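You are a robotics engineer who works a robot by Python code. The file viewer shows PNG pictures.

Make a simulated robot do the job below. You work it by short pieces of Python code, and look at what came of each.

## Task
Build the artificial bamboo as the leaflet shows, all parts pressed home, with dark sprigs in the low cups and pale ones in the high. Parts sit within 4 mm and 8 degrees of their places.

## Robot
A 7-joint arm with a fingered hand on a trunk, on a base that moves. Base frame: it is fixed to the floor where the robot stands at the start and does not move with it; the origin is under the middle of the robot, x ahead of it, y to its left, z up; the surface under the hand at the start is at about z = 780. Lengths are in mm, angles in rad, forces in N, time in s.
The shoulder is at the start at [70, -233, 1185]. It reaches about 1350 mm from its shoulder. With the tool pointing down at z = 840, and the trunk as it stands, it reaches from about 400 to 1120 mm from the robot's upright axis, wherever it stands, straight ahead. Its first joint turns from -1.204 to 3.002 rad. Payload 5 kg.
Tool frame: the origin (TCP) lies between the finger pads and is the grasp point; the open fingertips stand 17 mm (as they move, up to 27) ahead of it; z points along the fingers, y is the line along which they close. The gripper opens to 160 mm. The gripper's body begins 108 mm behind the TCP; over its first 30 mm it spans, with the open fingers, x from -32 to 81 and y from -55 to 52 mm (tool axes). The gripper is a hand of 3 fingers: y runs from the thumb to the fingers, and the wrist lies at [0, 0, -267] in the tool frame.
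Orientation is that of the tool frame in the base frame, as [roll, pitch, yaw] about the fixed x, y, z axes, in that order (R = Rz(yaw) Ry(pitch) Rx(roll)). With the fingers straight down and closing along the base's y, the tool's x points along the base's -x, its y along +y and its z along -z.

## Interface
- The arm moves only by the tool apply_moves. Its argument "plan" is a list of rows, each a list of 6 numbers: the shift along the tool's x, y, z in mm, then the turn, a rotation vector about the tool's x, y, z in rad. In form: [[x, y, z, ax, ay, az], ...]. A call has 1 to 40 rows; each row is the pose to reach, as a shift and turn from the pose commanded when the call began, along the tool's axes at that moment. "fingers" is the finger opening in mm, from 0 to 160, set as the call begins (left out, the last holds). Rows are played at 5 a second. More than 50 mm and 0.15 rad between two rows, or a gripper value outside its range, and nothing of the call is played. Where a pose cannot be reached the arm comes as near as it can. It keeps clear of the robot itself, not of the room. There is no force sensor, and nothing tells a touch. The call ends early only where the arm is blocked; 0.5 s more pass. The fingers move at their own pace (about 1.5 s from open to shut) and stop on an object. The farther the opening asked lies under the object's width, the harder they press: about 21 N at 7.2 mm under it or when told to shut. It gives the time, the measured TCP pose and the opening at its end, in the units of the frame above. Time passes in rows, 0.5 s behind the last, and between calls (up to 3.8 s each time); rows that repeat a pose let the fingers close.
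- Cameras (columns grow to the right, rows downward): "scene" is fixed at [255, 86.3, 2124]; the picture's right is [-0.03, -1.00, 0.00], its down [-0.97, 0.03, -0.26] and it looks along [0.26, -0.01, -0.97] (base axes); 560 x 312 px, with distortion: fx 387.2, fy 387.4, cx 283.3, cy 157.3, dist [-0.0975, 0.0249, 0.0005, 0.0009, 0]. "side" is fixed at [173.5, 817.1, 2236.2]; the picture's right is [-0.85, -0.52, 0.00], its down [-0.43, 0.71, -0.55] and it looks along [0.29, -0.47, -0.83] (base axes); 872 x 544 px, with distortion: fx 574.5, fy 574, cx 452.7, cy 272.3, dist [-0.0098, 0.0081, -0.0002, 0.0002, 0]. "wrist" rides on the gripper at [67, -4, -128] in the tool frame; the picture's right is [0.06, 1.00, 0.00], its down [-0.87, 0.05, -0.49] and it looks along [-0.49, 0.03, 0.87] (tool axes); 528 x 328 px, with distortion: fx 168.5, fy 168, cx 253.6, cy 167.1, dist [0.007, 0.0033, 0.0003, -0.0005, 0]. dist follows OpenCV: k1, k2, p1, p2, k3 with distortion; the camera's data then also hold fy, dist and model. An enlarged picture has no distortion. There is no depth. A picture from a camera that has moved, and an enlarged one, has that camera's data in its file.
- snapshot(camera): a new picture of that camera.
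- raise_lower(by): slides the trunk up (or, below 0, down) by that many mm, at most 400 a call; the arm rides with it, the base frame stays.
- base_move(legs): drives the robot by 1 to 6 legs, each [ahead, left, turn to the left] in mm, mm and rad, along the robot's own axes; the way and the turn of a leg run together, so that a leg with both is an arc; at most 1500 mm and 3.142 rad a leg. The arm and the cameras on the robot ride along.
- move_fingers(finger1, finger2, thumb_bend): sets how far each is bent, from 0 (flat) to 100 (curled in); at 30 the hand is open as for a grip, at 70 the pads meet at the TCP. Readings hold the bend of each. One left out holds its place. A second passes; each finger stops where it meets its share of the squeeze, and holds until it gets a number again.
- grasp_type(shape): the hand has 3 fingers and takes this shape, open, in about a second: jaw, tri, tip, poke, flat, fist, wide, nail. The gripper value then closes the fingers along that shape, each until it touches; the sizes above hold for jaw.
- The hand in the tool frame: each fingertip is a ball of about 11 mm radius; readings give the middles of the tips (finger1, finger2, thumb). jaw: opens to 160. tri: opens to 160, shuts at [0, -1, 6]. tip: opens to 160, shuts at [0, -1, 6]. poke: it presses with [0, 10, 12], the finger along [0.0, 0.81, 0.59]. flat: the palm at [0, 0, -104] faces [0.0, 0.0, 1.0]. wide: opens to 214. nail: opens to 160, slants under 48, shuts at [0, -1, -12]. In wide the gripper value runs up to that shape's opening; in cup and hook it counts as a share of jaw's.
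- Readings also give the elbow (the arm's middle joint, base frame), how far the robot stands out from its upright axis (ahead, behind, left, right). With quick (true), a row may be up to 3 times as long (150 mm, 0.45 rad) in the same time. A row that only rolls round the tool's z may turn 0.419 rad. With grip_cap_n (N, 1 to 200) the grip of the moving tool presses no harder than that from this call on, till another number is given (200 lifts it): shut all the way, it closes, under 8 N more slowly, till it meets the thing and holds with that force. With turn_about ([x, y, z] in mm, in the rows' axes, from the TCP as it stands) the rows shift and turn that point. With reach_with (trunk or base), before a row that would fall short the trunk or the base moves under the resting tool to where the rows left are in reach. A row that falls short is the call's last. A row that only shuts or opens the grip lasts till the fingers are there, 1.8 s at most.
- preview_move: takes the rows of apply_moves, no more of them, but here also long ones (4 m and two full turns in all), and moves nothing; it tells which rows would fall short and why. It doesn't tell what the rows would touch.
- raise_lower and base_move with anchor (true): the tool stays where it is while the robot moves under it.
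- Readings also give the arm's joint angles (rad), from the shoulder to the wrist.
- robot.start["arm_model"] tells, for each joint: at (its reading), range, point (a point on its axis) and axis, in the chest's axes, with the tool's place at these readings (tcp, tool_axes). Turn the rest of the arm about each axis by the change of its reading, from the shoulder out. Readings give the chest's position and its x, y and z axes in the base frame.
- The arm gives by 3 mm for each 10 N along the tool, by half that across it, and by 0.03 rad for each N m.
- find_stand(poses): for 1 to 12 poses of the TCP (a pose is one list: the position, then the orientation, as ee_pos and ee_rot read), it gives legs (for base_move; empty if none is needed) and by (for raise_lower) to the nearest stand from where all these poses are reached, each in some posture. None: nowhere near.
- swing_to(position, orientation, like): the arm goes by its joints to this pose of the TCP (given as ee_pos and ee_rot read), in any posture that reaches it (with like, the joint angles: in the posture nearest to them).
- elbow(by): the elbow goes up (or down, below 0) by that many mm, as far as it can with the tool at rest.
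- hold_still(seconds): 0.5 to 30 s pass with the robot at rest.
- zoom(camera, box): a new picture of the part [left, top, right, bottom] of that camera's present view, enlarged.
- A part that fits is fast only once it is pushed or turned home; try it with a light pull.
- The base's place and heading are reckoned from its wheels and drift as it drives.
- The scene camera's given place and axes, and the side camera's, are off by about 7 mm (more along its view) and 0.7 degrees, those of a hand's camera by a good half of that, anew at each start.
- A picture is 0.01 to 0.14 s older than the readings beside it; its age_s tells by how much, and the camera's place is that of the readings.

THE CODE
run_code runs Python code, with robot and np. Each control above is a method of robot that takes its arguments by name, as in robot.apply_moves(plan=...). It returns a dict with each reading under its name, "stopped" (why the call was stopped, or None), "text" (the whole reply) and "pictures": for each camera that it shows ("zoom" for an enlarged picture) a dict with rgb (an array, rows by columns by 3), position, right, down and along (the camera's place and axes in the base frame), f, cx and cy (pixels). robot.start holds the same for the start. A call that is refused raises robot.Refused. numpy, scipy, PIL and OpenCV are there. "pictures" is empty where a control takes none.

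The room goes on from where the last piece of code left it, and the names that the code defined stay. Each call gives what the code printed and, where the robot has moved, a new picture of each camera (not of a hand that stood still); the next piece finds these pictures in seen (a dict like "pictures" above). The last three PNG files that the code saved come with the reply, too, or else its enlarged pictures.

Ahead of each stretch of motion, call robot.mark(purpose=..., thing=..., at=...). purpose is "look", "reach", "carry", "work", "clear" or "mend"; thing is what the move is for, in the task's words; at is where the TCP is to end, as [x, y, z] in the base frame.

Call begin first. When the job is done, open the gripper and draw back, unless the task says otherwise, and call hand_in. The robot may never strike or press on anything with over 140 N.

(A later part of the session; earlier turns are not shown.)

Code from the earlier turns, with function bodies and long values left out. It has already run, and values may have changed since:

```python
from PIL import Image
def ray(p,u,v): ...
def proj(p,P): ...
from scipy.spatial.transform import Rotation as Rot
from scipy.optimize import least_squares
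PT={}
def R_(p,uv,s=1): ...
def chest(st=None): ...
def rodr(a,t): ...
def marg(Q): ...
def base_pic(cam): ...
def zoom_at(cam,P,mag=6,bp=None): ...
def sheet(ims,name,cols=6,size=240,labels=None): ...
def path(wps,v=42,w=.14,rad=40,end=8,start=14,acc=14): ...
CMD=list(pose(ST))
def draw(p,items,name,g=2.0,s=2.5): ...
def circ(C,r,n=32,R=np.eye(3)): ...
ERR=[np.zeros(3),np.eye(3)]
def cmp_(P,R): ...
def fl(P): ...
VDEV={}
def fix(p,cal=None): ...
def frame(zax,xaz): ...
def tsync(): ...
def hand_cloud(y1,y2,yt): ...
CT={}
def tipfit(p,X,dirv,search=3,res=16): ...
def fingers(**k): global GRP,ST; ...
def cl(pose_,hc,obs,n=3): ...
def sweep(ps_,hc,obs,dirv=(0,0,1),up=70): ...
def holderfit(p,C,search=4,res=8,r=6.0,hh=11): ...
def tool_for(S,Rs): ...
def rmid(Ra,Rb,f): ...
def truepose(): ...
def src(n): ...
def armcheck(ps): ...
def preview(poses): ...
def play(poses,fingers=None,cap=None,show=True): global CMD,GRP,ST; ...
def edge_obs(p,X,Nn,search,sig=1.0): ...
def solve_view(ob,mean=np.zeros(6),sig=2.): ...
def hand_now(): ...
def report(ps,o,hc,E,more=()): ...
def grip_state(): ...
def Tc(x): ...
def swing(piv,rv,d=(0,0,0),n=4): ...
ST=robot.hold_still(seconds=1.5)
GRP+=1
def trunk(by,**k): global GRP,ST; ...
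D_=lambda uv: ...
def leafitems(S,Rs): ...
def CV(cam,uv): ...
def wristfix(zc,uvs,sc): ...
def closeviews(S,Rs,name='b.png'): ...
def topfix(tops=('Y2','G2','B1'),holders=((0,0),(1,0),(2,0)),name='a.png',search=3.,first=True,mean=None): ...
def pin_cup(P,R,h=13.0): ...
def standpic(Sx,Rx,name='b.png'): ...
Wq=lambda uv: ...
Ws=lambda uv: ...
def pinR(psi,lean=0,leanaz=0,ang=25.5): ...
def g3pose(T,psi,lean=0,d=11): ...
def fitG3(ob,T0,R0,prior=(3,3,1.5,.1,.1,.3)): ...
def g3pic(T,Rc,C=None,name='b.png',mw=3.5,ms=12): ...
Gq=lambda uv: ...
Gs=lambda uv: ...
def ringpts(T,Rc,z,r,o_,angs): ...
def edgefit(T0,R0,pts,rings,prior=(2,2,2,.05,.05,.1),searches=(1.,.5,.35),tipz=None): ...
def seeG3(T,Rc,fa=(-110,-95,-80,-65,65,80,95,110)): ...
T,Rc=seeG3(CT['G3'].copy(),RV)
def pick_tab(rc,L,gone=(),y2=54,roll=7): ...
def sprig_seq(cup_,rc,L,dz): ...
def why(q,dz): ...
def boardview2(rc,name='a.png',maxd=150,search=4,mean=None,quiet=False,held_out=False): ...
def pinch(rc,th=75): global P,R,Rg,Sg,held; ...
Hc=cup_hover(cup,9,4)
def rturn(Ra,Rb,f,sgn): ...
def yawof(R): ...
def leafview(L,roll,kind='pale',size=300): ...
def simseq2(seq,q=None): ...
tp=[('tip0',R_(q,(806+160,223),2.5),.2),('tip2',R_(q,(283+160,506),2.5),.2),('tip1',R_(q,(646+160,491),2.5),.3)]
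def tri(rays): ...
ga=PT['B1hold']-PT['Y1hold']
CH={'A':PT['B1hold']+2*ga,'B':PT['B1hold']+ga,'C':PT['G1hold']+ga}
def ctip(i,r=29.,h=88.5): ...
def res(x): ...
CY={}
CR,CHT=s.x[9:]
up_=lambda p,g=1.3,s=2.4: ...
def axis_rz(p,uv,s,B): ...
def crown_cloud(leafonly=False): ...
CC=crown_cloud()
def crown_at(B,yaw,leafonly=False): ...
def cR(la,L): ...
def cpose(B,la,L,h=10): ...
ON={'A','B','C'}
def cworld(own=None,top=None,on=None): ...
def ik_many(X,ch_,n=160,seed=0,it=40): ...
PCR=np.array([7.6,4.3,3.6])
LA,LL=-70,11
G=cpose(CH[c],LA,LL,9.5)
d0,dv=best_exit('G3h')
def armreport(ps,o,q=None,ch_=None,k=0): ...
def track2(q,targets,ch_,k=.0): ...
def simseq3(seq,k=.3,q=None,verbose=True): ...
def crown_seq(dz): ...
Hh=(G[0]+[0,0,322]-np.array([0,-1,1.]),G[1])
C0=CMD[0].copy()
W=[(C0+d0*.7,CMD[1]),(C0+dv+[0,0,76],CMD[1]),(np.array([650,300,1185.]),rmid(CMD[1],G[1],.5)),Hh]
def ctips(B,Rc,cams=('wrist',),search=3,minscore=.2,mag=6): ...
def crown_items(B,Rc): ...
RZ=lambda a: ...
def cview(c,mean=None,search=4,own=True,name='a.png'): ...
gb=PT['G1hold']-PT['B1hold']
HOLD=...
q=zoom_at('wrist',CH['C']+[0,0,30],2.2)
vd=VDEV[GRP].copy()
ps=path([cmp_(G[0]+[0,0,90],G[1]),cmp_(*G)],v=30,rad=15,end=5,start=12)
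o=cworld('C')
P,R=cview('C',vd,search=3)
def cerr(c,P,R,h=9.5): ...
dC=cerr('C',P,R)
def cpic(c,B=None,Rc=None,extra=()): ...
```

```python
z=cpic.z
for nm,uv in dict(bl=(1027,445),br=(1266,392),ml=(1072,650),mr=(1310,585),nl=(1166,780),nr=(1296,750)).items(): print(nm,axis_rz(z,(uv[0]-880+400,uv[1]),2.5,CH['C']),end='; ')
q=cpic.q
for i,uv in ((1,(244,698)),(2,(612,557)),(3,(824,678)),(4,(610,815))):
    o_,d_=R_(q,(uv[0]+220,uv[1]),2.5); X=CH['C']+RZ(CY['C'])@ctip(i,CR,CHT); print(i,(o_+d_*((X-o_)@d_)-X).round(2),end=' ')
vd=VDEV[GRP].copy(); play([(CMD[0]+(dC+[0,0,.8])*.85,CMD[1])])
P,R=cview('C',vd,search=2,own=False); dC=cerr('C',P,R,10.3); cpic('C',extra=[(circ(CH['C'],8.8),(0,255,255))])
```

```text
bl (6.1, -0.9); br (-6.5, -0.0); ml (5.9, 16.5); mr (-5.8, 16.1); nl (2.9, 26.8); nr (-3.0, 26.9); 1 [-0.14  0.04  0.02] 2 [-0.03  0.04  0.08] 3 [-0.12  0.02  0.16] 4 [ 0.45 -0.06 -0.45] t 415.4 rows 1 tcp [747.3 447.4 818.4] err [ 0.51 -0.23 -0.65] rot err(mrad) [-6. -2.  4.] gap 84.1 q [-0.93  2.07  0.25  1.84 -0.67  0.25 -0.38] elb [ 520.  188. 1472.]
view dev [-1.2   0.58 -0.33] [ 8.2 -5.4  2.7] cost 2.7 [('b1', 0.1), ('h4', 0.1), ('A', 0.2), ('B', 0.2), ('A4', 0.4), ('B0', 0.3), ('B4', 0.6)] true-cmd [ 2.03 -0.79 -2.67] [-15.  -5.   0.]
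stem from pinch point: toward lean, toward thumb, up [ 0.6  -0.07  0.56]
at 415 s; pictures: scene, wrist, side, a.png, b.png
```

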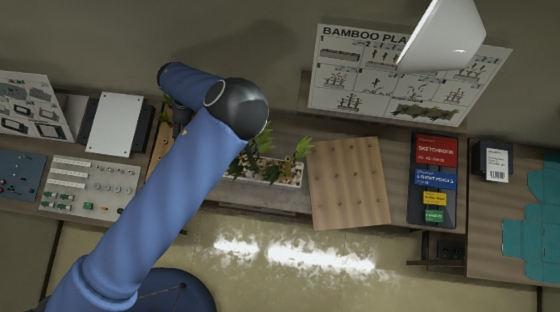

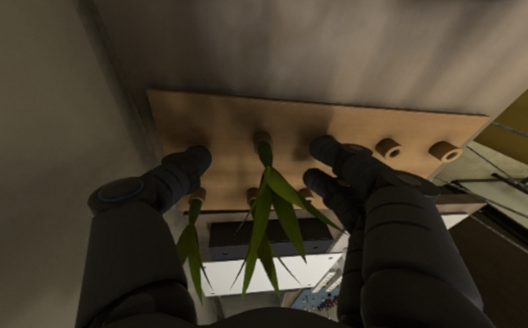

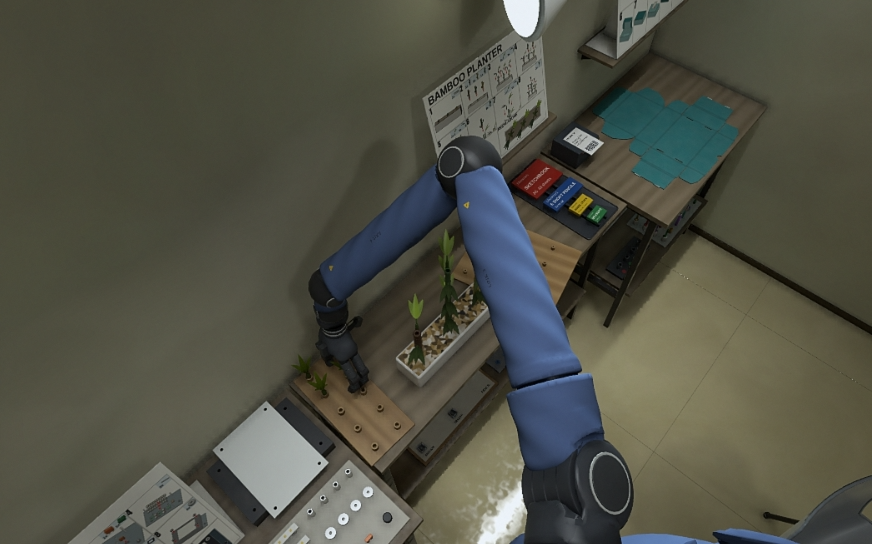

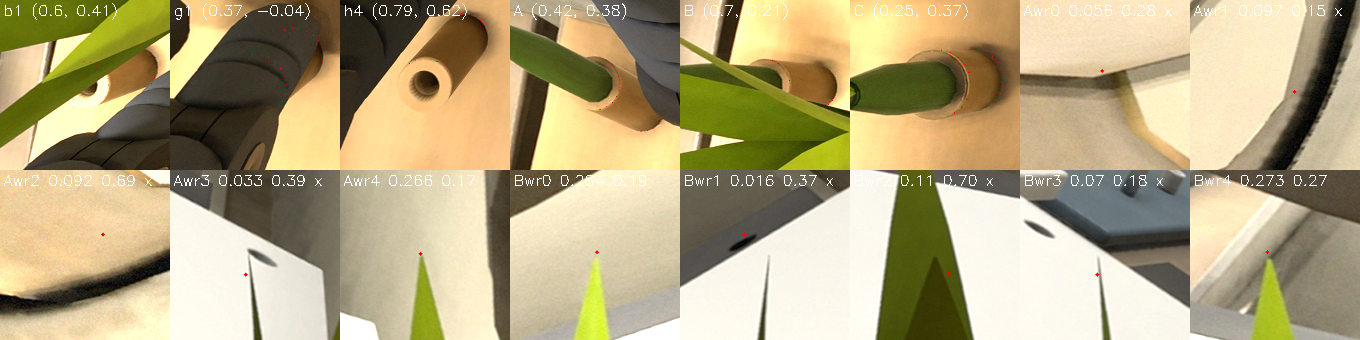

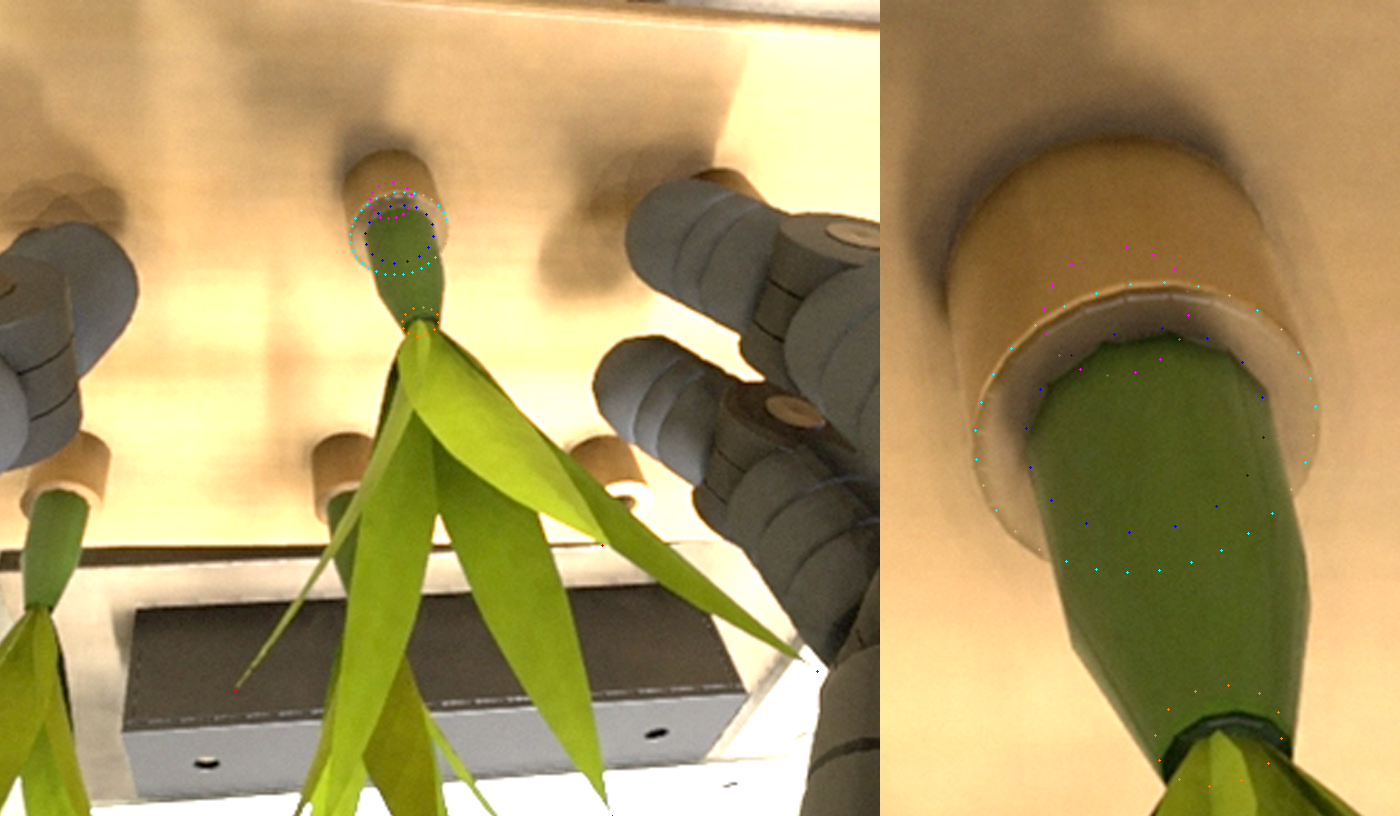

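```python
vd=VDEV[GRP].copy(); fingers(finger1=76,finger2=40,thumb_bend=72)
P,R=cview('C',vd,search=2.5,own=False); cpic('C',extra=[(circ(CH['C'],8.8),(0,255,255))])
print([ (frame([0,0,1],LA).T@(P+R@np.array(t)-CH['C'])).round(1) for t in ST['fingertips']])
```

```text
bend [69.0, 40.0, 69.0] tips [[15.1, 16.5, 1.7], [-15.2, 69.9, 5.8], [-0.7, -10.2, 3.1]] gap 16.3
view dev [-1.63  0.75 -0.56] [ 8.  -5.3  0.4] cost 2.0 [('b1', 0.2), ('g1', 0.2), ('h4', 0.0), ('A4', 0.4), ('B0', 0.3), ('B4', 0.3)] true-cmd [ 2.21 -1.04 -2.51] [-15.  -5.   2.]
[array([  0.2, -14.2,  11.7]), array([-53. , -44.4,  17.5]), array([ 0.1, 16.9, 10.3])]
at 417 s; pictures: scene, wrist, side, a.png, b.png
```

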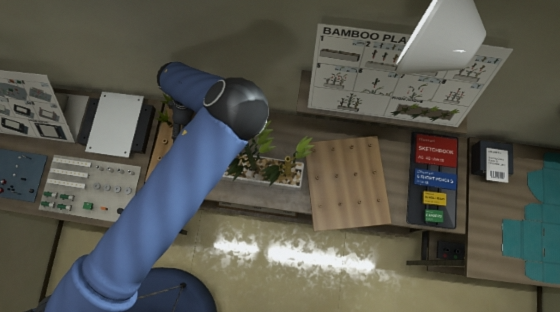

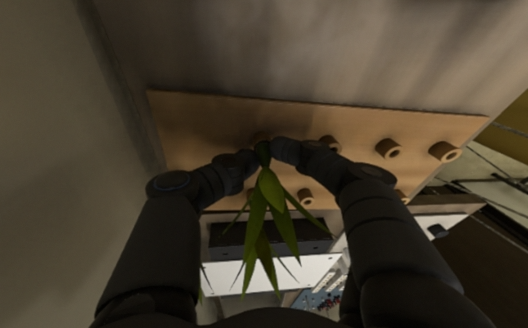

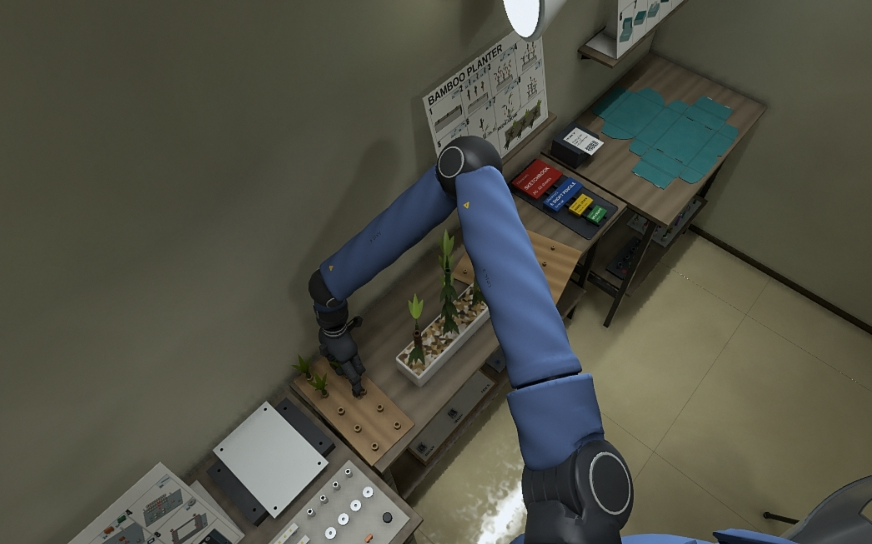

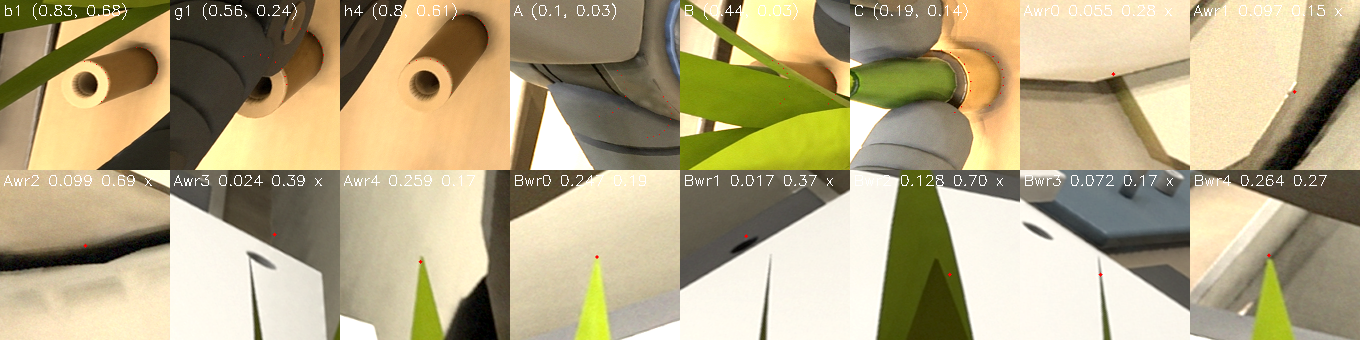

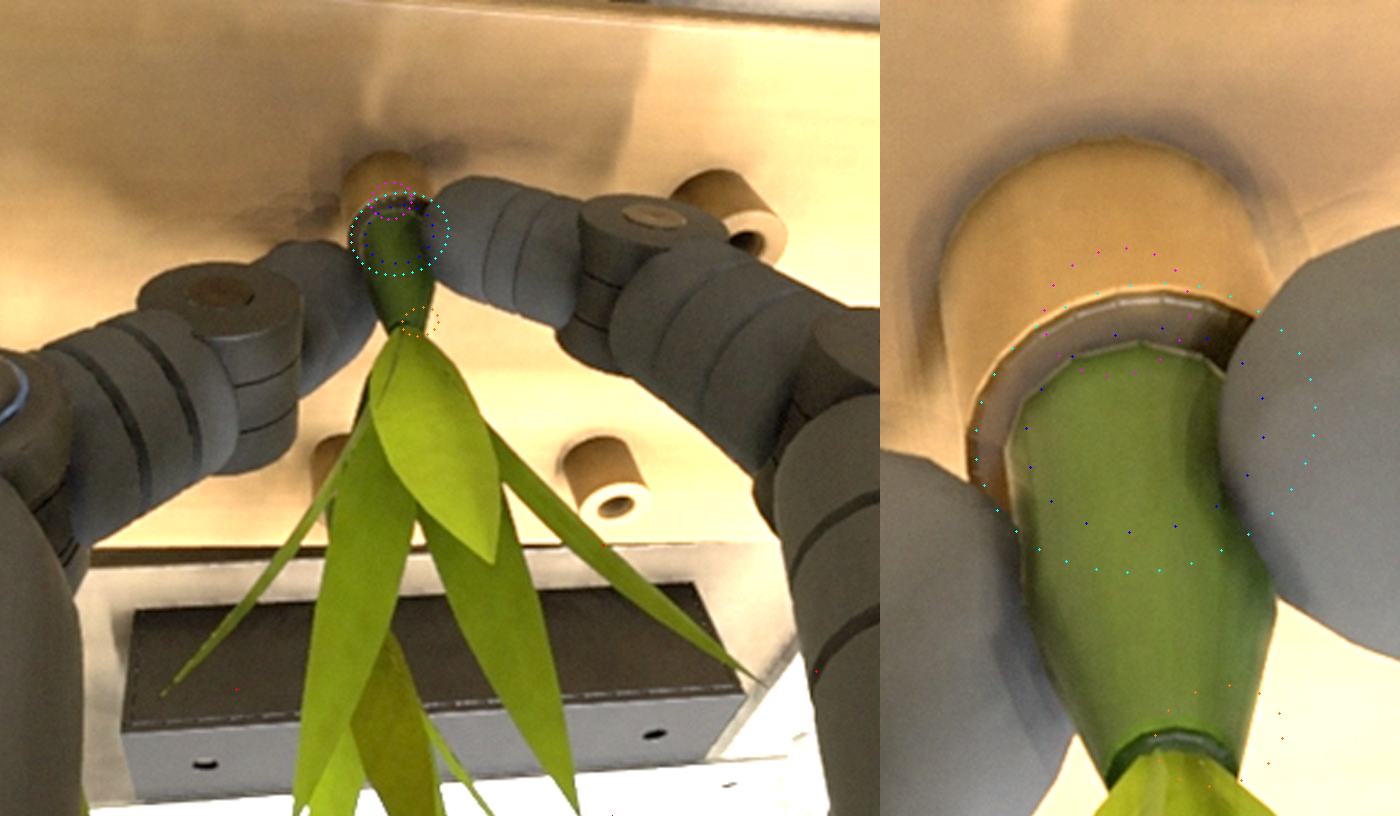

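```python
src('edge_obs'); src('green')
def crown_edges(B,Rc,o,peg=False):
    ax=Rc[:,2]; d=B-o; d/=np.linalg.norm(d); n=np.cross(ax,d); n/=np.linalg.norm(n); m=np.cross(n,ax); m*=-np.sign(m@d); up=np.cross(n,d); up*=np.sign(up@ax); X=[];N=[]
    for z_,r in [(21,4.55),(24,3.72)]+([(PEGZ+2.5,PEGR),(PEGZ+4,PEGR),(PEGZ+5.5,PEGR)] if peg else []):
        for s_ in (-1,1): X.append(B+ax*z_+s_*(r+(.06 if z_>0 else 0))*n); N.append(s_*n)
    for z_,r,A in [(.5,6.2,(-50,-25,0,25,50))]+([(PEGZ+.5,PEGR-.1,(-30,0,30))] if peg else []):
        for a in np.radians(A):
            X.append(B+ax*z_+r*(np.cos(a)*m+np.sin(a)*n)); v=-np.cos(a)*up+np.sin(a)*.7*n; N.append(v/np.linalg.norm(v))
    return np.array(X),np.array(N)
PEGZ,PEGR=-12.,3.4
def fit_crown(tips,B0,R0,z=None,peg=False,prior=(2,2,1.5,.12,.12,.3),searches=(.9,.5),skip=()):
    c0=np.array([0,0,10.]); x=np.zeros(6)
    def T(x):
        R=Rot.from_rotvec(x[3:]).as_matrix()@R0; return B0+R0@c0+x[:3]-R@c0,R
    def pt(k): return ctip(k,CR,CHT) if np.isscalar(k) else np.array(k,float)
    def tr(x):
        B,R=T(x); return np.concatenate([np.cross(B+R@pt(k)-oo,d)/s_ for k,(oo,d),s_ in tips])
    s=least_squares(lambda x:np.concatenate([tr(x),x/np.array(prior)]),x,loss='soft_l1',x_scale=[1,1,1,.02,.02,.02]); x=s.x; nt=3*len(tips)
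    if z is not None:
        q=fix(z); o=q['position']
        for sr in searches:
            X,N=crown_edges(*T(x),o,peg); E=edge_obs(z,X,N,sr); rays=np.array([ray(q,*e[0])[1] for e in E]); w=np.array([min(1,e[1]/3)*(j not in skip) for j,e in enumerate(E)])
            def res(x):
                X,N=crown_edges(*T(x),o,peg); Y=o+rays*np.einsum('ij,ij->i',X-o,rays)[:,None]
                return np.concatenate([tr(x),w*np.einsum('ij,ij->i',Y-X,N)/.15,x/np.array(prior)])
            s=least_squares(res,x,loss='soft_l1',x_scale=[1,1,1,.02,.02,.02]); x=s.x
    B,R=T(x); C=np.linalg.inv(s.jac.T@s.jac); tip=lambda x:(lambda B,R:B+R@[0,0,PEGZ])(*T(x)); J=np.array([(tip(x+np.eye(6)[i]*1e-4)-tip(x))/1e-4 for i in range(6)]).T
    print('tips',[round(float(np.linalg.norm(s.fun[3*i:3*i+3])*t[2]),2) for i,t in enumerate(tips)],'edges',(s.fun[nt:-6]*.15).round(2),'seat',B,'tilt',np.degrees(R[:2,2]),'yaw',round(yawof(R),1),'peg sd',np.sqrt(np.diag(J@C@J.T)))
    return B,R
def cpic(c,B=None,Rc=None,extra=(),peg=False,g=2.5):
    B=CH[c] if B is None else B; Rc=RZ(CY[c]) if Rc is None else Rc; it=crown_items(B,Rc)[:1]+list(extra)
    cpic.q=q=zoom_at('wrist',B+Rc@[0,0,66],1.7); cpic.z=z=zoom_at('wrist',B+[0,0,3],6)
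    Image.fromarray(np.hstack([draw(q,it,None,g,2.5)[:816,260:1060],draw(z,it+[(crown_edges(B,Rc,fix(z)['position'],peg)[0],(255,0,0))],None,g,2.5)[:816,360:960]])).save('b.png')
q=cpic.q; z=cpic.z
tp=[(1,R_(q,(161+220,696),2.5),.2),(2,R_(q,(495+220,564),2.5),.15),(3,R_(q,(767+220,683),2.5),.2),(4,R_(q,(580+220,820),2.5),.6),((0,0,26.9),R_(z,(1176-880+400,778),2.5),.3)]
Bc,Rc=fit_crown(tp,CH['C'],RZ(CY['C']),zoom_at('wrist',CH['C']+[0,0,8],6))
cpic('C',Bc,Rc,extra=[(circ(CH['C'],8.8),(0,255,255))]); print(Bc+Rc@[0,0,-6]-CH['C'])
```

```text
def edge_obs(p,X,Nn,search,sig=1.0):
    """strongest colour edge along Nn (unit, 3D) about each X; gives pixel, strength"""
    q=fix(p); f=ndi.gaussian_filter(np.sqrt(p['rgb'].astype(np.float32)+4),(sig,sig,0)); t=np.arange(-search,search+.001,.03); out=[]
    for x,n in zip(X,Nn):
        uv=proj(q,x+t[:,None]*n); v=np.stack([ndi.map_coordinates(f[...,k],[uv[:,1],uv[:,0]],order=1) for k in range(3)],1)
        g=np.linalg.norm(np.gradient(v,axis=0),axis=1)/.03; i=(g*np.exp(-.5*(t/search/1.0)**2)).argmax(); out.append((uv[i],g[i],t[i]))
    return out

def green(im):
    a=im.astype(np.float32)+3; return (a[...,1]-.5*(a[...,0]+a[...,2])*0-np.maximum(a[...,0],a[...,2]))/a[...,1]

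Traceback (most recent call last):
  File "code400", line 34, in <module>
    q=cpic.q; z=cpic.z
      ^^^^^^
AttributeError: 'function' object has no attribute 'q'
at 417 s; pictures: none, as the robot has not moved
```

```python
q=zoom_at('wrist',CH['C']+RZ(CY['C'])@[0,0,45],2); z=zoom_at('wrist',CH['C']+[0,0,-2],7)
tp=[(1,R_(q,(161+220,696),2.5),.2),(2,R_(q,(495+220,564),2.5),.15),(3,R_(q,(767+220,683),2.5),.2),(4,R_(q,(580+220,820),2.5),.6),((0,0,26.9),R_(z,(1176-880+400,778),2.5),.3)]
Bc,Rc=fit_crown(tp,CH['C'],RZ(CY['C']),zoom_at('wrist',CH['C']+[0,0,8],6))
cpic('C',Bc,Rc,extra=[(circ(CH['C'],8.8),(0,255,255))]); print(Bc+Rc@[0,0,-6]-CH['C'])
```

```text
tips [0.21, 0.3, 0.3, 0.87, 0.13] edges [-0.02 -0.02  0.01 -0.05  0.02  0.02 -0.13 -0.13  0.2 ] seat [743.86 440.62 802.77] tilt [ 3.35 -0.36] yaw -97.8 peg sd [0.13 0.21 0.32]
[ 0.47  0.34 -5.52]
at 417 s; pictures: b.png
```

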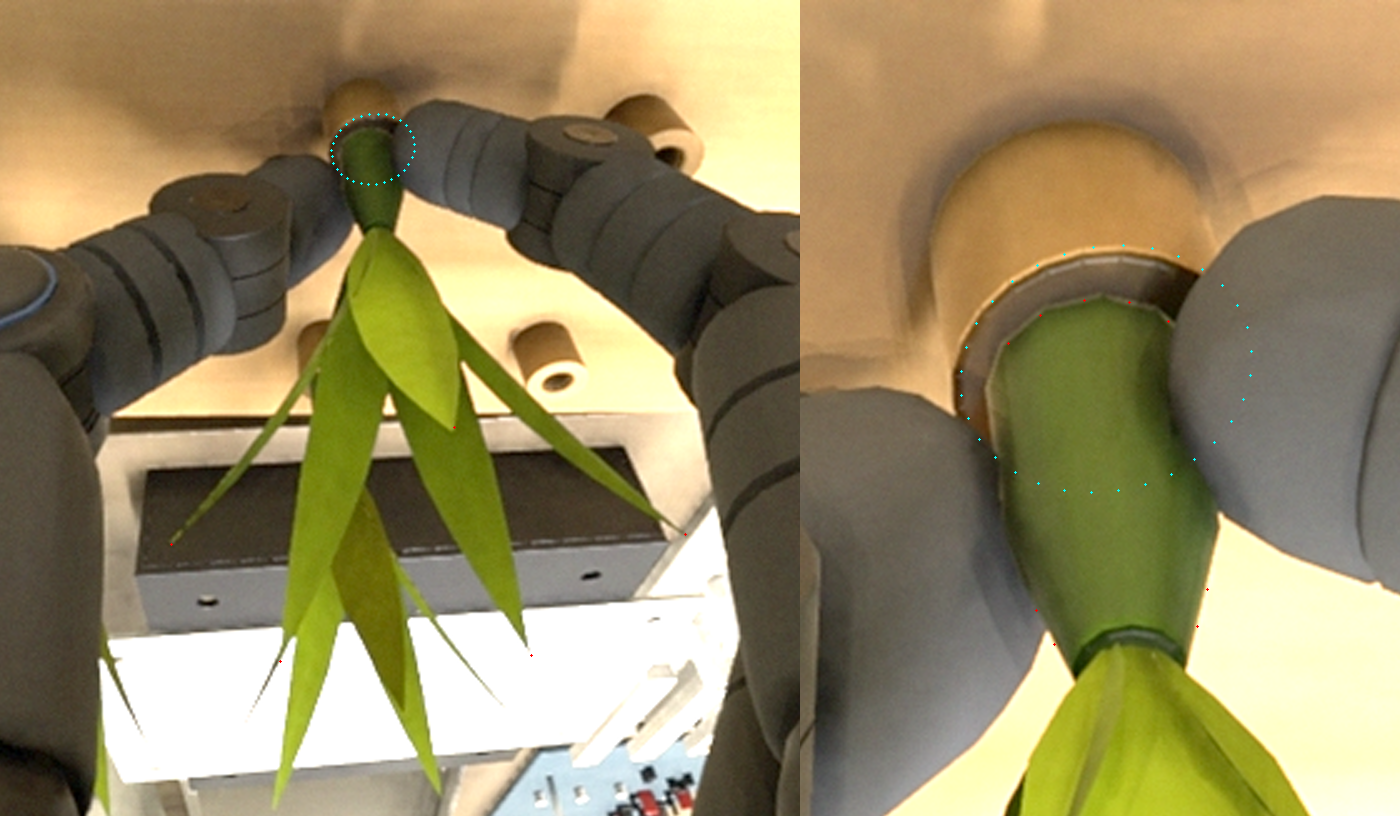

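```python
held=(R.T@(Bc-P),R.T@Rc); top='Y2'; YAWC=-100.6
robot.mark(purpose='carry',thing='crown',at=fl(tool_for(CT[top],RZ(YAWC))[0]))
piv=Bc+Rc@[0,0,-6]; rv=np.cross(Rc[:,2],[0,0,1.])*.95
ps=swing(piv,rv,d=(-.3,-.2,1),n=2); p1,r1=ps[-1]
ps+=[(p1+[0,0,z_],r1) for z_ in (3,7,13,22,36)]
print(armcheck(ps)); assert preview(ps).startswith('every row')
vd=VDEV[GRP].copy(); play(ps); print(ST['bend'],ST['fingertips'])
ON.discard('C'); P,R=cview('C',vd,search=3,own=False); Bc,Rc=P+R@held[0],R@held[1]; cpic('C',Bc,Rc,extra=[(circ(CH['C'],8.8),(0,255,255))],peg=True)
```

```text
('arm clearance', 43, 0, 'q end', array([-0.82,  2.03,  0.22,  1.89, -0.71,  0.21, -0.39]), 'marg', 0.22)
t 419.1 rows 7 tcp [745.2 447.3 855.9] err [-0.19 -0.25 -0.39] rot err(mrad) [0. 1. 3.] gap 14.0 q [-0.8   2.03  0.21  1.91 -0.73  0.21 -0.39] elb [ 494.  162. 1484.]
[68.0, 40.0, 71.0] [[15.5, 16.5, 3.1], [-15.2, 69.9, 5.8], [0.1, -7.4, 4.4]]
view dev [-4.28  0.05 -0.85] [ 8.  -4.9 -2.6] cost 1.4 [('g1', 0.1), ('h4', 0.1), ('h6', 0.1), ('B4', 0.2)] true-cmd [ 3.31 -0.33 -0.64] [-12.  -5.   4.]
at 419 s; pictures: scene, wrist, side, a.png, b.png
```

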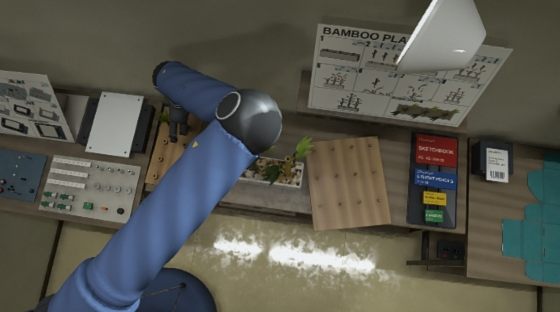

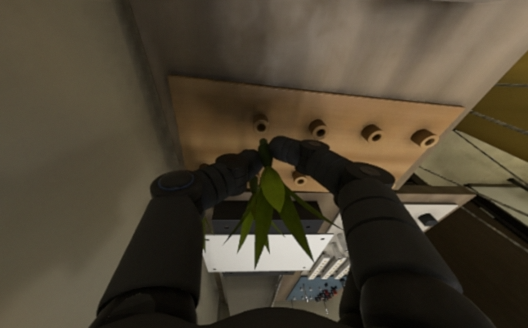

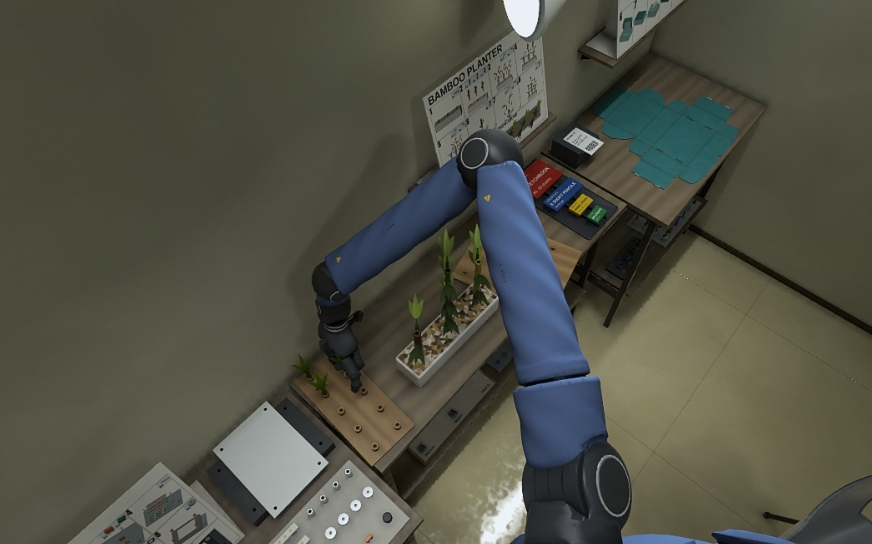

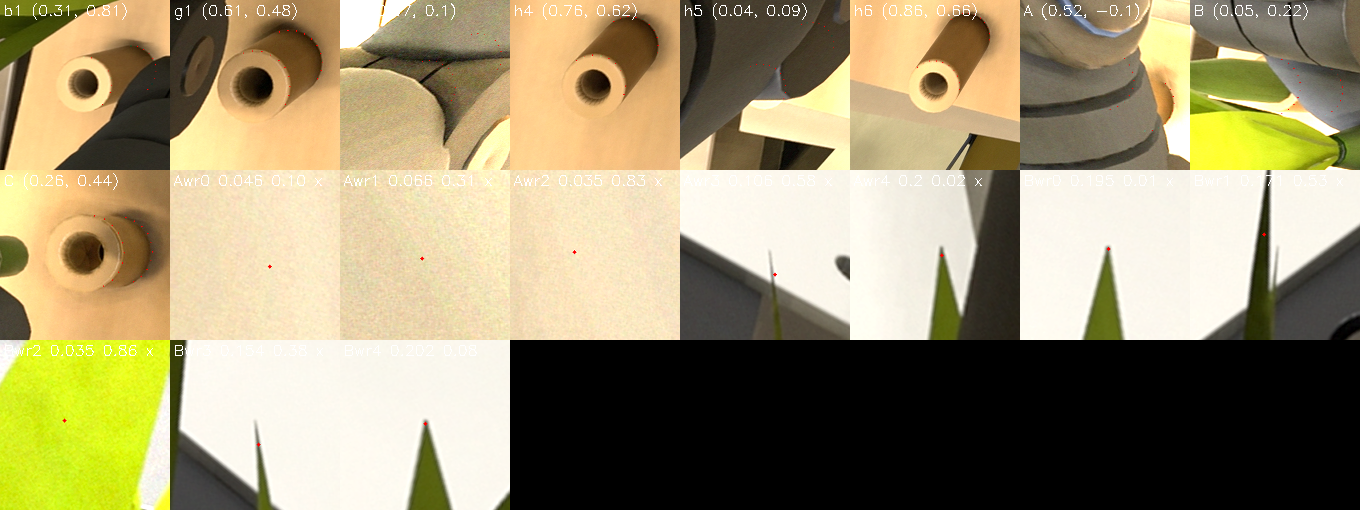

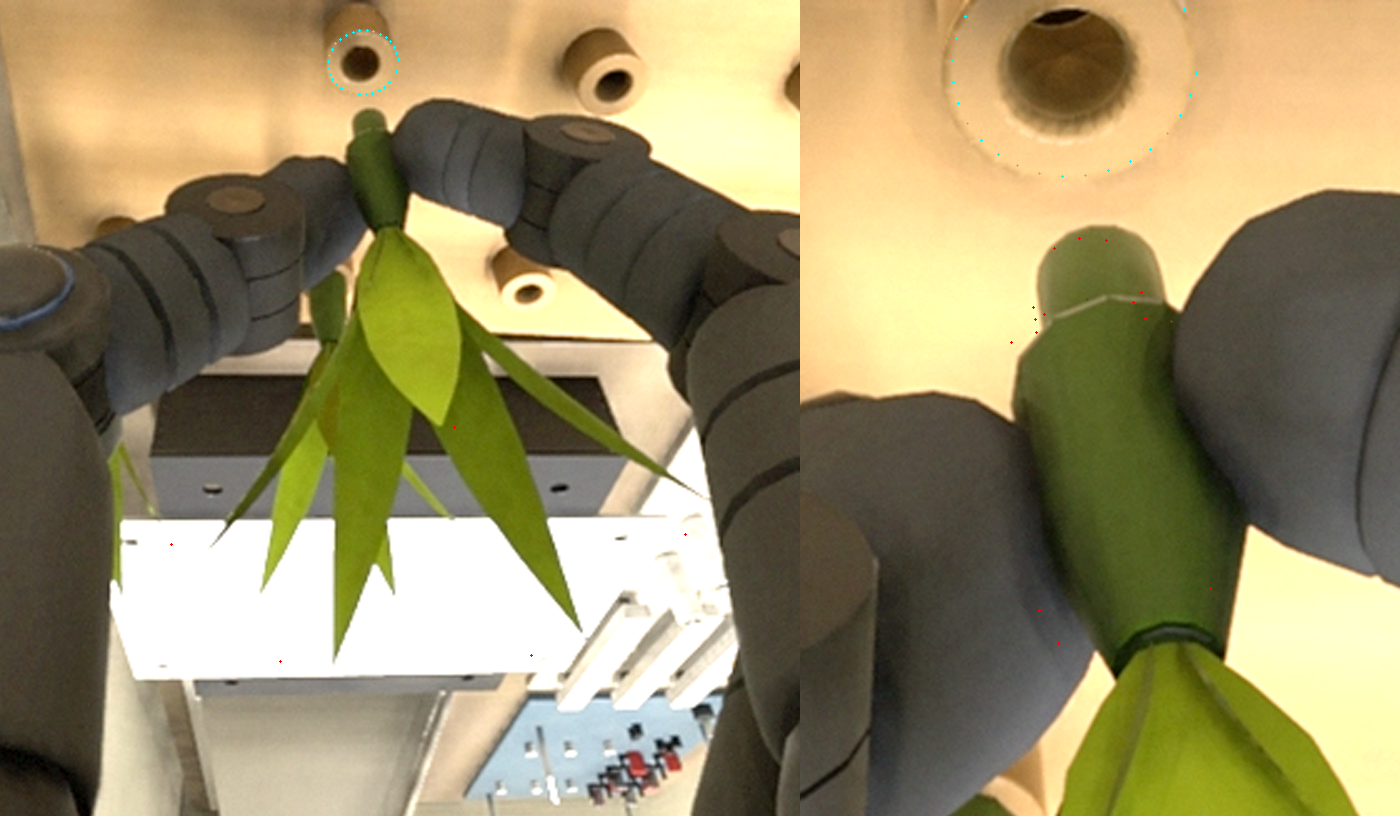

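```python
def picks(uvs,neck=None):
    tp=[(i,R_(cpic.q,(u+260,v),2.5),.15 if i in (0,2,4) else .25) for i,(u,v) in uvs.items()]
    if neck: tp.append(((0,0,26.9),R_(cpic.z,(neck[0]-800+360,neck[1]),2.5),.25))
    return tp
tp=picks({0:(333,663),1:(209,548),2:(442,427),3:(708,497),4:(582,633)}); z=cpic.z
Bc,Rc=fit_crown(tp,Bc,Rc,None); Bc,Rc=fit_crown(tp,Bc,Rc,z)
def local_rz(p,uv,B,Rc):
    o,d=R_(p,uv,2.5); o=Rc.T@(o-B); d=Rc.T@d; n=np.cross(d,[0,0,1.]); n/=np.linalg.norm(n); m=np.cross([0,0,1.],n); t=-(o@m)/(d@m); return round(float(o@n),2),round(float((o+t*d)[2]),2),round(float(np.degrees(np.arccos(-d[2]))),1)
for nm,uv in dict(pl=(1037,290),pr=(1162,282),pend=(1093,225),sh=(1105,296),sl=(1014,395),nl=(1115,672),nr=(1227,655),mr=(1247,525)).items(): print(nm,local_rz(z,(uv[0]-800+360,uv[1]),Bc,Rc))
```

```text
tips [0.17, 1.89, 0.2, 0.35, 0.04] edges [] seat [743.72 441.19 840.75] tilt [-1.68  0.3 ] yaw -89.0 peg sd [0.64 1.06 0.32]
tips [0.35, 1.6, 0.27, 0.45, 0.08] edges [-0.13 -0.11 -0.1  -0.02  0.07 -0.02 -0.03 -0.02  0.04] seat [743.22 442.21 840.41] tilt [-1.41  0.  ] yaw -89.0 peg sd [0.13 0.17 0.18]
pl (3.86, -12.0, 31.6)
pr (-4.06, -9.98, 31.9)
pend (-0.45, -18.91, 30.4)
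sh (-0.35, -9.97, 32.0)
sl (6.19, -0.23, 33.8)
nl (2.81, 26.65, 40.3)
nr (-3.1, 26.98, 40.4)
mr (-5.69, 16.71, 37.7)
at 419 s; pictures: none, as the robot has not moved
```

```python
PEGZ,PEGR=-13.3,3.96
def crown_edges(B,Rc,o,peg=False):
    ax=Rc[:,2]; d=B-o; d/=np.linalg.norm(d); n=np.cross(ax,d); n/=np.linalg.norm(n); m=np.cross(n,ax); m*=-np.sign(m@d); up=np.cross(n,d); up*=np.sign(up@ax); X=[];N=[]
    for z_,r in [(22,4.3),(25,3.47)]+([(-11.8,PEGR),(-10.6,PEGR),(-9.4,PEGR)] if peg else []):
        for s_ in (-1,1): X.append(B+ax*z_+s_*r*n); N.append(s_*n)
    for z_,r,A in [(0,6.15,(-50,-25,0,25,50))]+([(-12.2,PEGR,(-30,0,30))] if peg else []):
        for a in np.radians(A):
            X.append(B+ax*z_+r*(np.cos(a)*m+np.sin(a)*n)); v=-np.cos(a)*up+np.sin(a)*.8*n; N.append(v/np.linalg.norm(v))
    return np.array(X),np.array(N)
tp=[t for t in tp if t[0]!=1]
Bc,Rc=fit_crown(tp,Bc,Rc,z,peg=True); held=(R.T@(Bc-P),R.T@Rc); grip_state(); cpic('C',Bc,Rc,peg=True)
def with_crown(hc):
    Q,r=CC; return np.vstack([hc[0],held[0]+Q@held[1].T]),np.concatenate([hc[1],r]),np.concatenate([hc[2],['crown']*len(r)])
def put_options(top,ks=(0,),dys=(-4,0,4)):
    o={k:v for k,v in cworld().items() if k!=top}
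    for k in ks:
        for dy in dys:
            T_=tool_for(CT[top],RZ(YAWC+72*k+dy)); t=np.array(ST['fingertips'])
            print(k,dy,'lean az',round(np.degrees(np.arctan2(-T_[1][1,2],-T_[1][0,2]))),'lean',round(np.degrees(np.arccos(-T_[1][2,2])),1),'put',sweep((T_[0]-[0,0,4],T_[1]),hand_now(),o,up=49),'exit',sweep((T_[0]-[0,0,8],T_[1]),hand_cloud(52,t[1][1],-44),{**o,'own':crown_at(CT[top],YAWC+dy,True)},up=112))
put_options('Y2')
```

```text
tips [0.25, 0.19, 0.51, 0.18] edges [ 0.05  0.06  0.07  0.1   0.03  0.02 -0.04  0.05  0.05  0.05 -0.04  0.06 -0.02  0.02 -0.08  0.02  0.   -0.05] seat [743.23 441.91 840.61] tilt [-1.37  0.06] yaw -88.9 peg sd [0.06 0.13 0.18]
pinch line ahead of stem 0.7 height 10.2 tips in sprig axes [  5.97 -13.49  10.36] [-4.39 13.02 10.1 ]
0 -4 lean az -95 lean 10.1 put [('Y2l', -4.6, 'f2t'), ('Y2h', 6.8, 'th'), ('G2h', 34.4, 'th')] exit [('Y2l', -4.5, 'f2t'), ('Y2h', 4.0, 'th'), ('own', 5.7, 'f1')]
0 0 lean az -91 lean 10.1 put [('Y2l', -0.5, 'f2t'), ('Y2h', 8.4, 'th'), ('G2h', 32.7, 'th')] exit [('Y2l', -4.7, 'f2t'), ('own', 5.7, 'f1'), ('Y2h', 8.2, 'th')]
0 4 lean az -87 lean 10.1 put [('Y2l', 0.5, 'f2t'), ('Y2h', 9.5, 'tht'), ('G2h', 31.0, 'th')] exit [('Y2l', -3.0, 'f2t'), ('own', 5.7, 'f1'), ('Y2h', 12.3, 'th')]
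at 419 s; pictures: b.png
```

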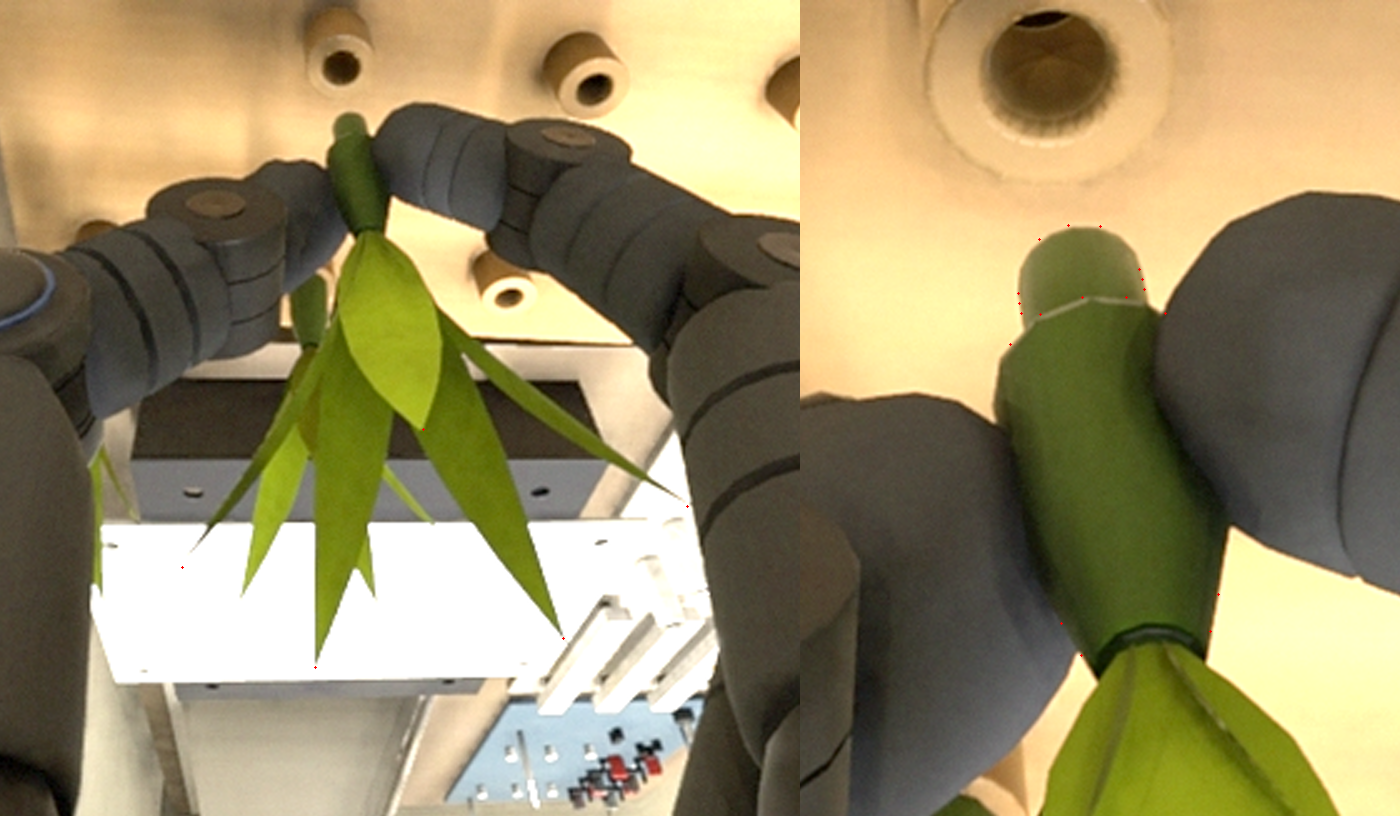

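```python
def put_opt(top,k,dy,y2,y1=52,yt=-44):
    o={kk:v for kk,v in cworld().items() if kk!=top}; T_=tool_for(CT[top],RZ(YAWC+72*k+dy)); t=np.array(ST['fingertips'])
    print(top,k,dy,'f2',y2,'put',sweep((T_[0]-[0,0,4],T_[1]),hand_cloud(16.5,y2,-8),o,up=49)[:2],'own',cl(T_,hand_cloud(16.5,y2,-8),{'own':crown_at(CT[top],YAWC+dy,True)},1),'exit',sweep((T_[0]-[0,0,8],T_[1]),hand_cloud(y1,y2,yt),{**o,'own':crown_at(CT[top],YAWC+dy,True)},up=112))
for y2 in (32,40,50,60,70,80,91,105): put_opt('Y2',0,2,y2)
for dy in (-3,0,3):
    for y2 in (52,70): put_opt('B1',3,dy,y2)
put_opt('G3',3,0,70)
```

```text
Y2 0 2 f2 32 put [('Y2l', 4.4, 'f2t'), ('Y2h', 8.9, 'tht')] own [('own', 2.1, 'f1')] exit [('own', -4.9, 'f2t'), ('Y2l', 1.6, 'f2t'), ('Y2h', 10.2, 'th')]
Y2 0 2 f2 40 put [('Y2l', 1.4, 'f2t'), ('Y2h', 8.9, 'tht')] own [('own', 2.1, 'f1')] exit [('Y2l', -1.8, 'f2t'), ('own', 2.9, 'f2t'), ('Y2h', 10.2, 'th')]
Y2 0 2 f2 50 put [('Y2l', -2.8, 'f2t'), ('Y2h', 8.9, 'tht')] own [('own', 2.1, 'f1')] exit [('Y2l', -5.7, 'f2t'), ('own', 5.7, 'f1'), ('Y2h', 10.2, 'th')]
Y2 0 2 f2 60 put [('Y2l', -2.7, 'f2t'), ('Y2h', 8.9, 'tht')] own [('own', 2.1, 'f1')] exit [('Y2l', -3.6, 'f2t'), ('own', 5.7, 'f1'), ('Y2h', 10.2, 'th')]
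Y2 0 2 f2 70 put [('Y2l', -0.4, 'f2t'), ('Y2h', 8.9, 'tht')] own [('own', 2.1, 'f1')] exit [('Y2l', -4.2, 'f2t'), ('own', 5.7, 'f1'), ('Y2h', 10.2, 'th')]
Y2 0 2 f2 80 put [('Y2l', 1.7, 'f2t'), ('Y2h', 8.9, 'tht')] own [('own', 2.1, 'f1')] exit [('Y2l', -1.2, 'f2t'), ('own', 5.7, 'f1'), ('Y2h', 10.2, 'th')]
Y2 0 2 f2 91 put [('Y2l', 6.4, 'f2t'), ('Y2h', 8.9, 'tht')] own [('own', 2.1, 'f1')] exit [('Y2l', 4.2, 'f2t'), ('own', 5.7, 'f1'), ('Y2h', 10.2, 'th')]
Y2 0 2 f2 105 put [('Y2h', 8.9, 'tht'), ('Y2l', 13.5, 'f2t')] own [('own', 2.1, 'f1')] exit [('own', 5.7, 'f1'), ('Y2h', 10.2, 'th'), ('Y2l', 11.8, 'f2t')]
B1 3 -3 f2 52 put [('G3l', 2.9, 'palm'), ('G2l', 3.1, 'th')] own [('own', 2.1, 'f1')] exit [('G2l', -2.7, 'th'), ('G3l', 2.8, 'palm'), ('own', 5.7, 'f1')]
B1 3 -3 f2 70 put [('G3l', 2.9, 'palm'), ('G2l', 3.1, 'th')] own [('own', 2.1, 'f1')] exit [('G2l', -2.7, 'th'), ('G3l', 2.8, 'palm'), ('own', 5.7, 'f1')]
B1 3 0 f2 52 put [('G2l', -0.1, 'th'), ('G3l', 0.3, 'palm')] own [('own', 2.1, 'f1')] exit [('G2l', -5.8, 'th'), ('G3l', 0.2, 'palm'), ('own', 5.7, 'f1')]
B1 3 0 f2 70 put [('G2l', -0.1, 'th'), ('G3l', 0.3, 'palm')] own [('own', 2.1, 'f1')] exit [('G2l', -5.8, 'th'), ('G3l', 0.2, 'palm'), ('own', 5.7, 'f1')]
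B1 3 3 f2 52 put [('G2l', -3.3, 'th'), ('G3l', -2.2, 'palm')] own [('own', 2.1, 'f1')] exit [('G2l', -8.8, 'th'), ('G3l', -2.4, 'palm'), ('own', 5.7, 'f1')]
B1 3 3 f2 70 put [('G2l', -3.3, 'th'), ('G3l', -2.2, 'palm')] own [('own', 2.1, 'f1')] exit [('G2l', -8.8, 'th'), ('G3l', -2.4, 'palm'), ('own', 5.7, 'f1')]
G3 3 0 f2 70 put [('G3h', 12.8, 'tht'), ('G3l', 22.5, 'f1t')] own [('own', 2.1, 'f1')] exit [('own', 5.7, 'f1'), ('G3h', 29.8, 'f2t'), ('G3l', 39.5, 'tht')]
at 419 s; pictures: none, as the robot has not moved
```

```python
fingers(finger2=21)
def crown_hover(top,k=0,dy=0,gap=9): 
    Rd=RZ(YAWC+72*k+dy); return tool_for(CT[top]+[0,0,gap-PEGZ],Rd)
def plan_ccarry(top,k,dy,pts,rad,E=(1,-1,0),hi=50):
    global Hc
    E=np.array(E,float); H=crown_hover(top,k,dy); Hc=(H[0]-E,H[1]); R0=CMD[1].copy()
    wps=[(np.array(p,float),rmid(R0,Hc[1],f)) for p,f in pts]+[(Hc[0]+[0,0,hi],Hc[1]),Hc]
    ps=path(wps,rad=list(rad)+[min(hi*.5,35)],v=46,start=10,end=6,acc=12); o=cworld()
    report(ps,o,with_crown(hand_now()),E); armreport(ps,o); print([round(float(marg(x[0])),2) for x in track2(ST['joint angles'],ps,chest(ST),.3)]); return ps
ps=plan_ccarry('Y2',0,1.5,[((738,436,975),0),((650,290,1175),.5),((585,175,1232),.9)],[40,70,50],hi=115)
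print(np.array([p for p,r in ps]).round())
```

```text
bend [68.0, 33.0, 71.0] tips [[15.5, 16.5, 3.1], [-15.5, 85.4, 6.5], [0.1, -7.4, 4.4]] gap 14.0
21 rows [('Y2', (7.4, 'crown', 20)), ('Y2h', (19.9, 'crown', 20)), ('Y2l', (20.6, 'f2t', 20)), ('G3h', (32.1, 'th', 16)), ('crownB', (32.4, 'tht', 1)), ('crownA', (35.4, 'th', 0))]
('arm clearance', 52, 0, 'q end', array([ 0.68,  2.17, -1.05,  1.89, -1.11,  0.51, -0.89]), 'marg', 0.19)
every row is in reach
arm to things [('G3l', (145, 0)), ('G3h', (146, 20)), ('B1h', (162, 0))]
[0.37, 0.43, 0.52, 0.56, 0.48, 0.4, 0.35, 0.34, 0.33, 0.34, 0.34, 0.32, 0.28, 0.25, 0.25, 0.27, 0.3, 0.33, 0.35, 0.36, 0.37]
[[ 745.  446.  867.]
 [ 743.  444.  888.]
 [ 741.  441.  920.]
 [ 738.  435.  961.]
 [ 727.  418. 1000.]
 [ 712.  393. 1033.]
 [ 698.  369. 1067.]
 [ 683.  345. 1100.]
 [ 667.  319. 1135.]
 [ 651.  292. 1163.]
 [ 633.  260. 1188.]
 [ 614.  226. 1207.]
 [ 594.  190. 1220.]
 [ 576.  150. 1217.]
 [ 562.  113. 1200.]
 [ 554.   91. 1169.]
 [ 554.   90. 1137.]
 [ 554.   90. 1111.]
 [ 554.   90. 1091.]
 [ 554.   90. 1079.]
 [ 554.   90. 1073.]]
at 420 s; pictures: scene, wrist, side
```

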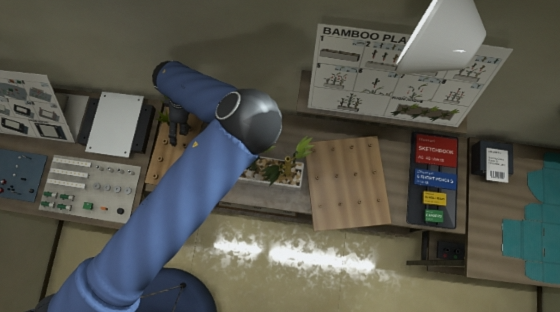

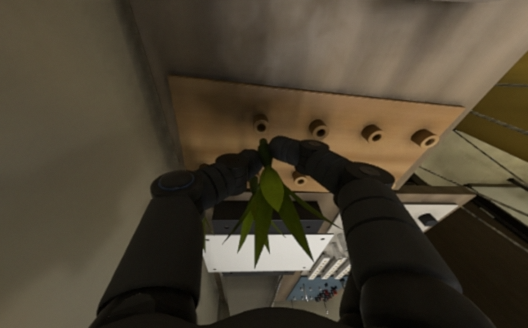

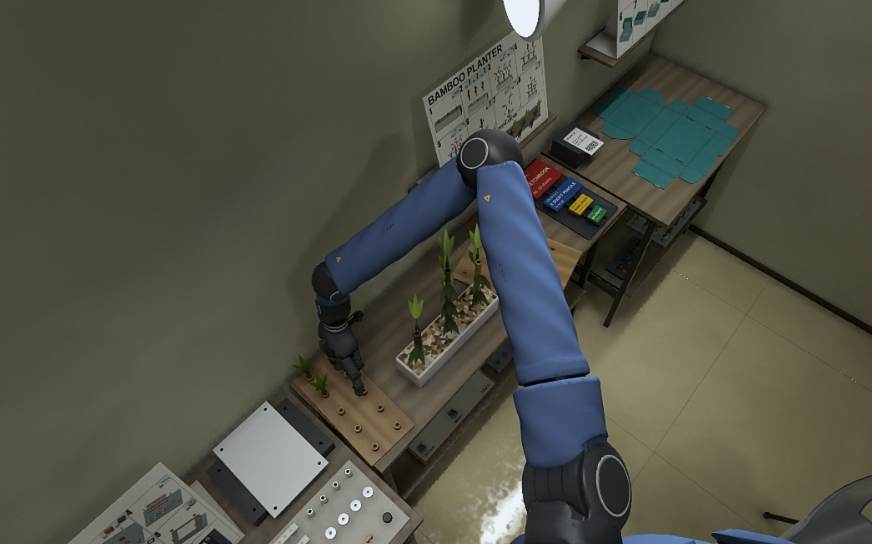

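```python
r_=robot.snapshot(camera='side'); print([k for k in r_ if k!='pictures']); print(r_['text'][:600])
r2=robot.preview_move(plan=[[0,0,0,0,0,0]]); print(r2['text']); print({k:r2[k] for k in r2 if k in('bend','fingertips','t')})
zs=zoom_at('side',CMD[0]+[-30,0,30],6); draw(zs,[],'a.png',2,1.4);
```

```text
['stopped', 'text', 'taken']
taken
every row is in reach
fingertips at the last pose, as now bent (base frame): [[727.0, 436.0, 850.0], [665.0, 478.0, 857.0], [753.0, 446.0, 851.0]]
{}
at 420 s; pictures: scene, wrist, side, a.png
```

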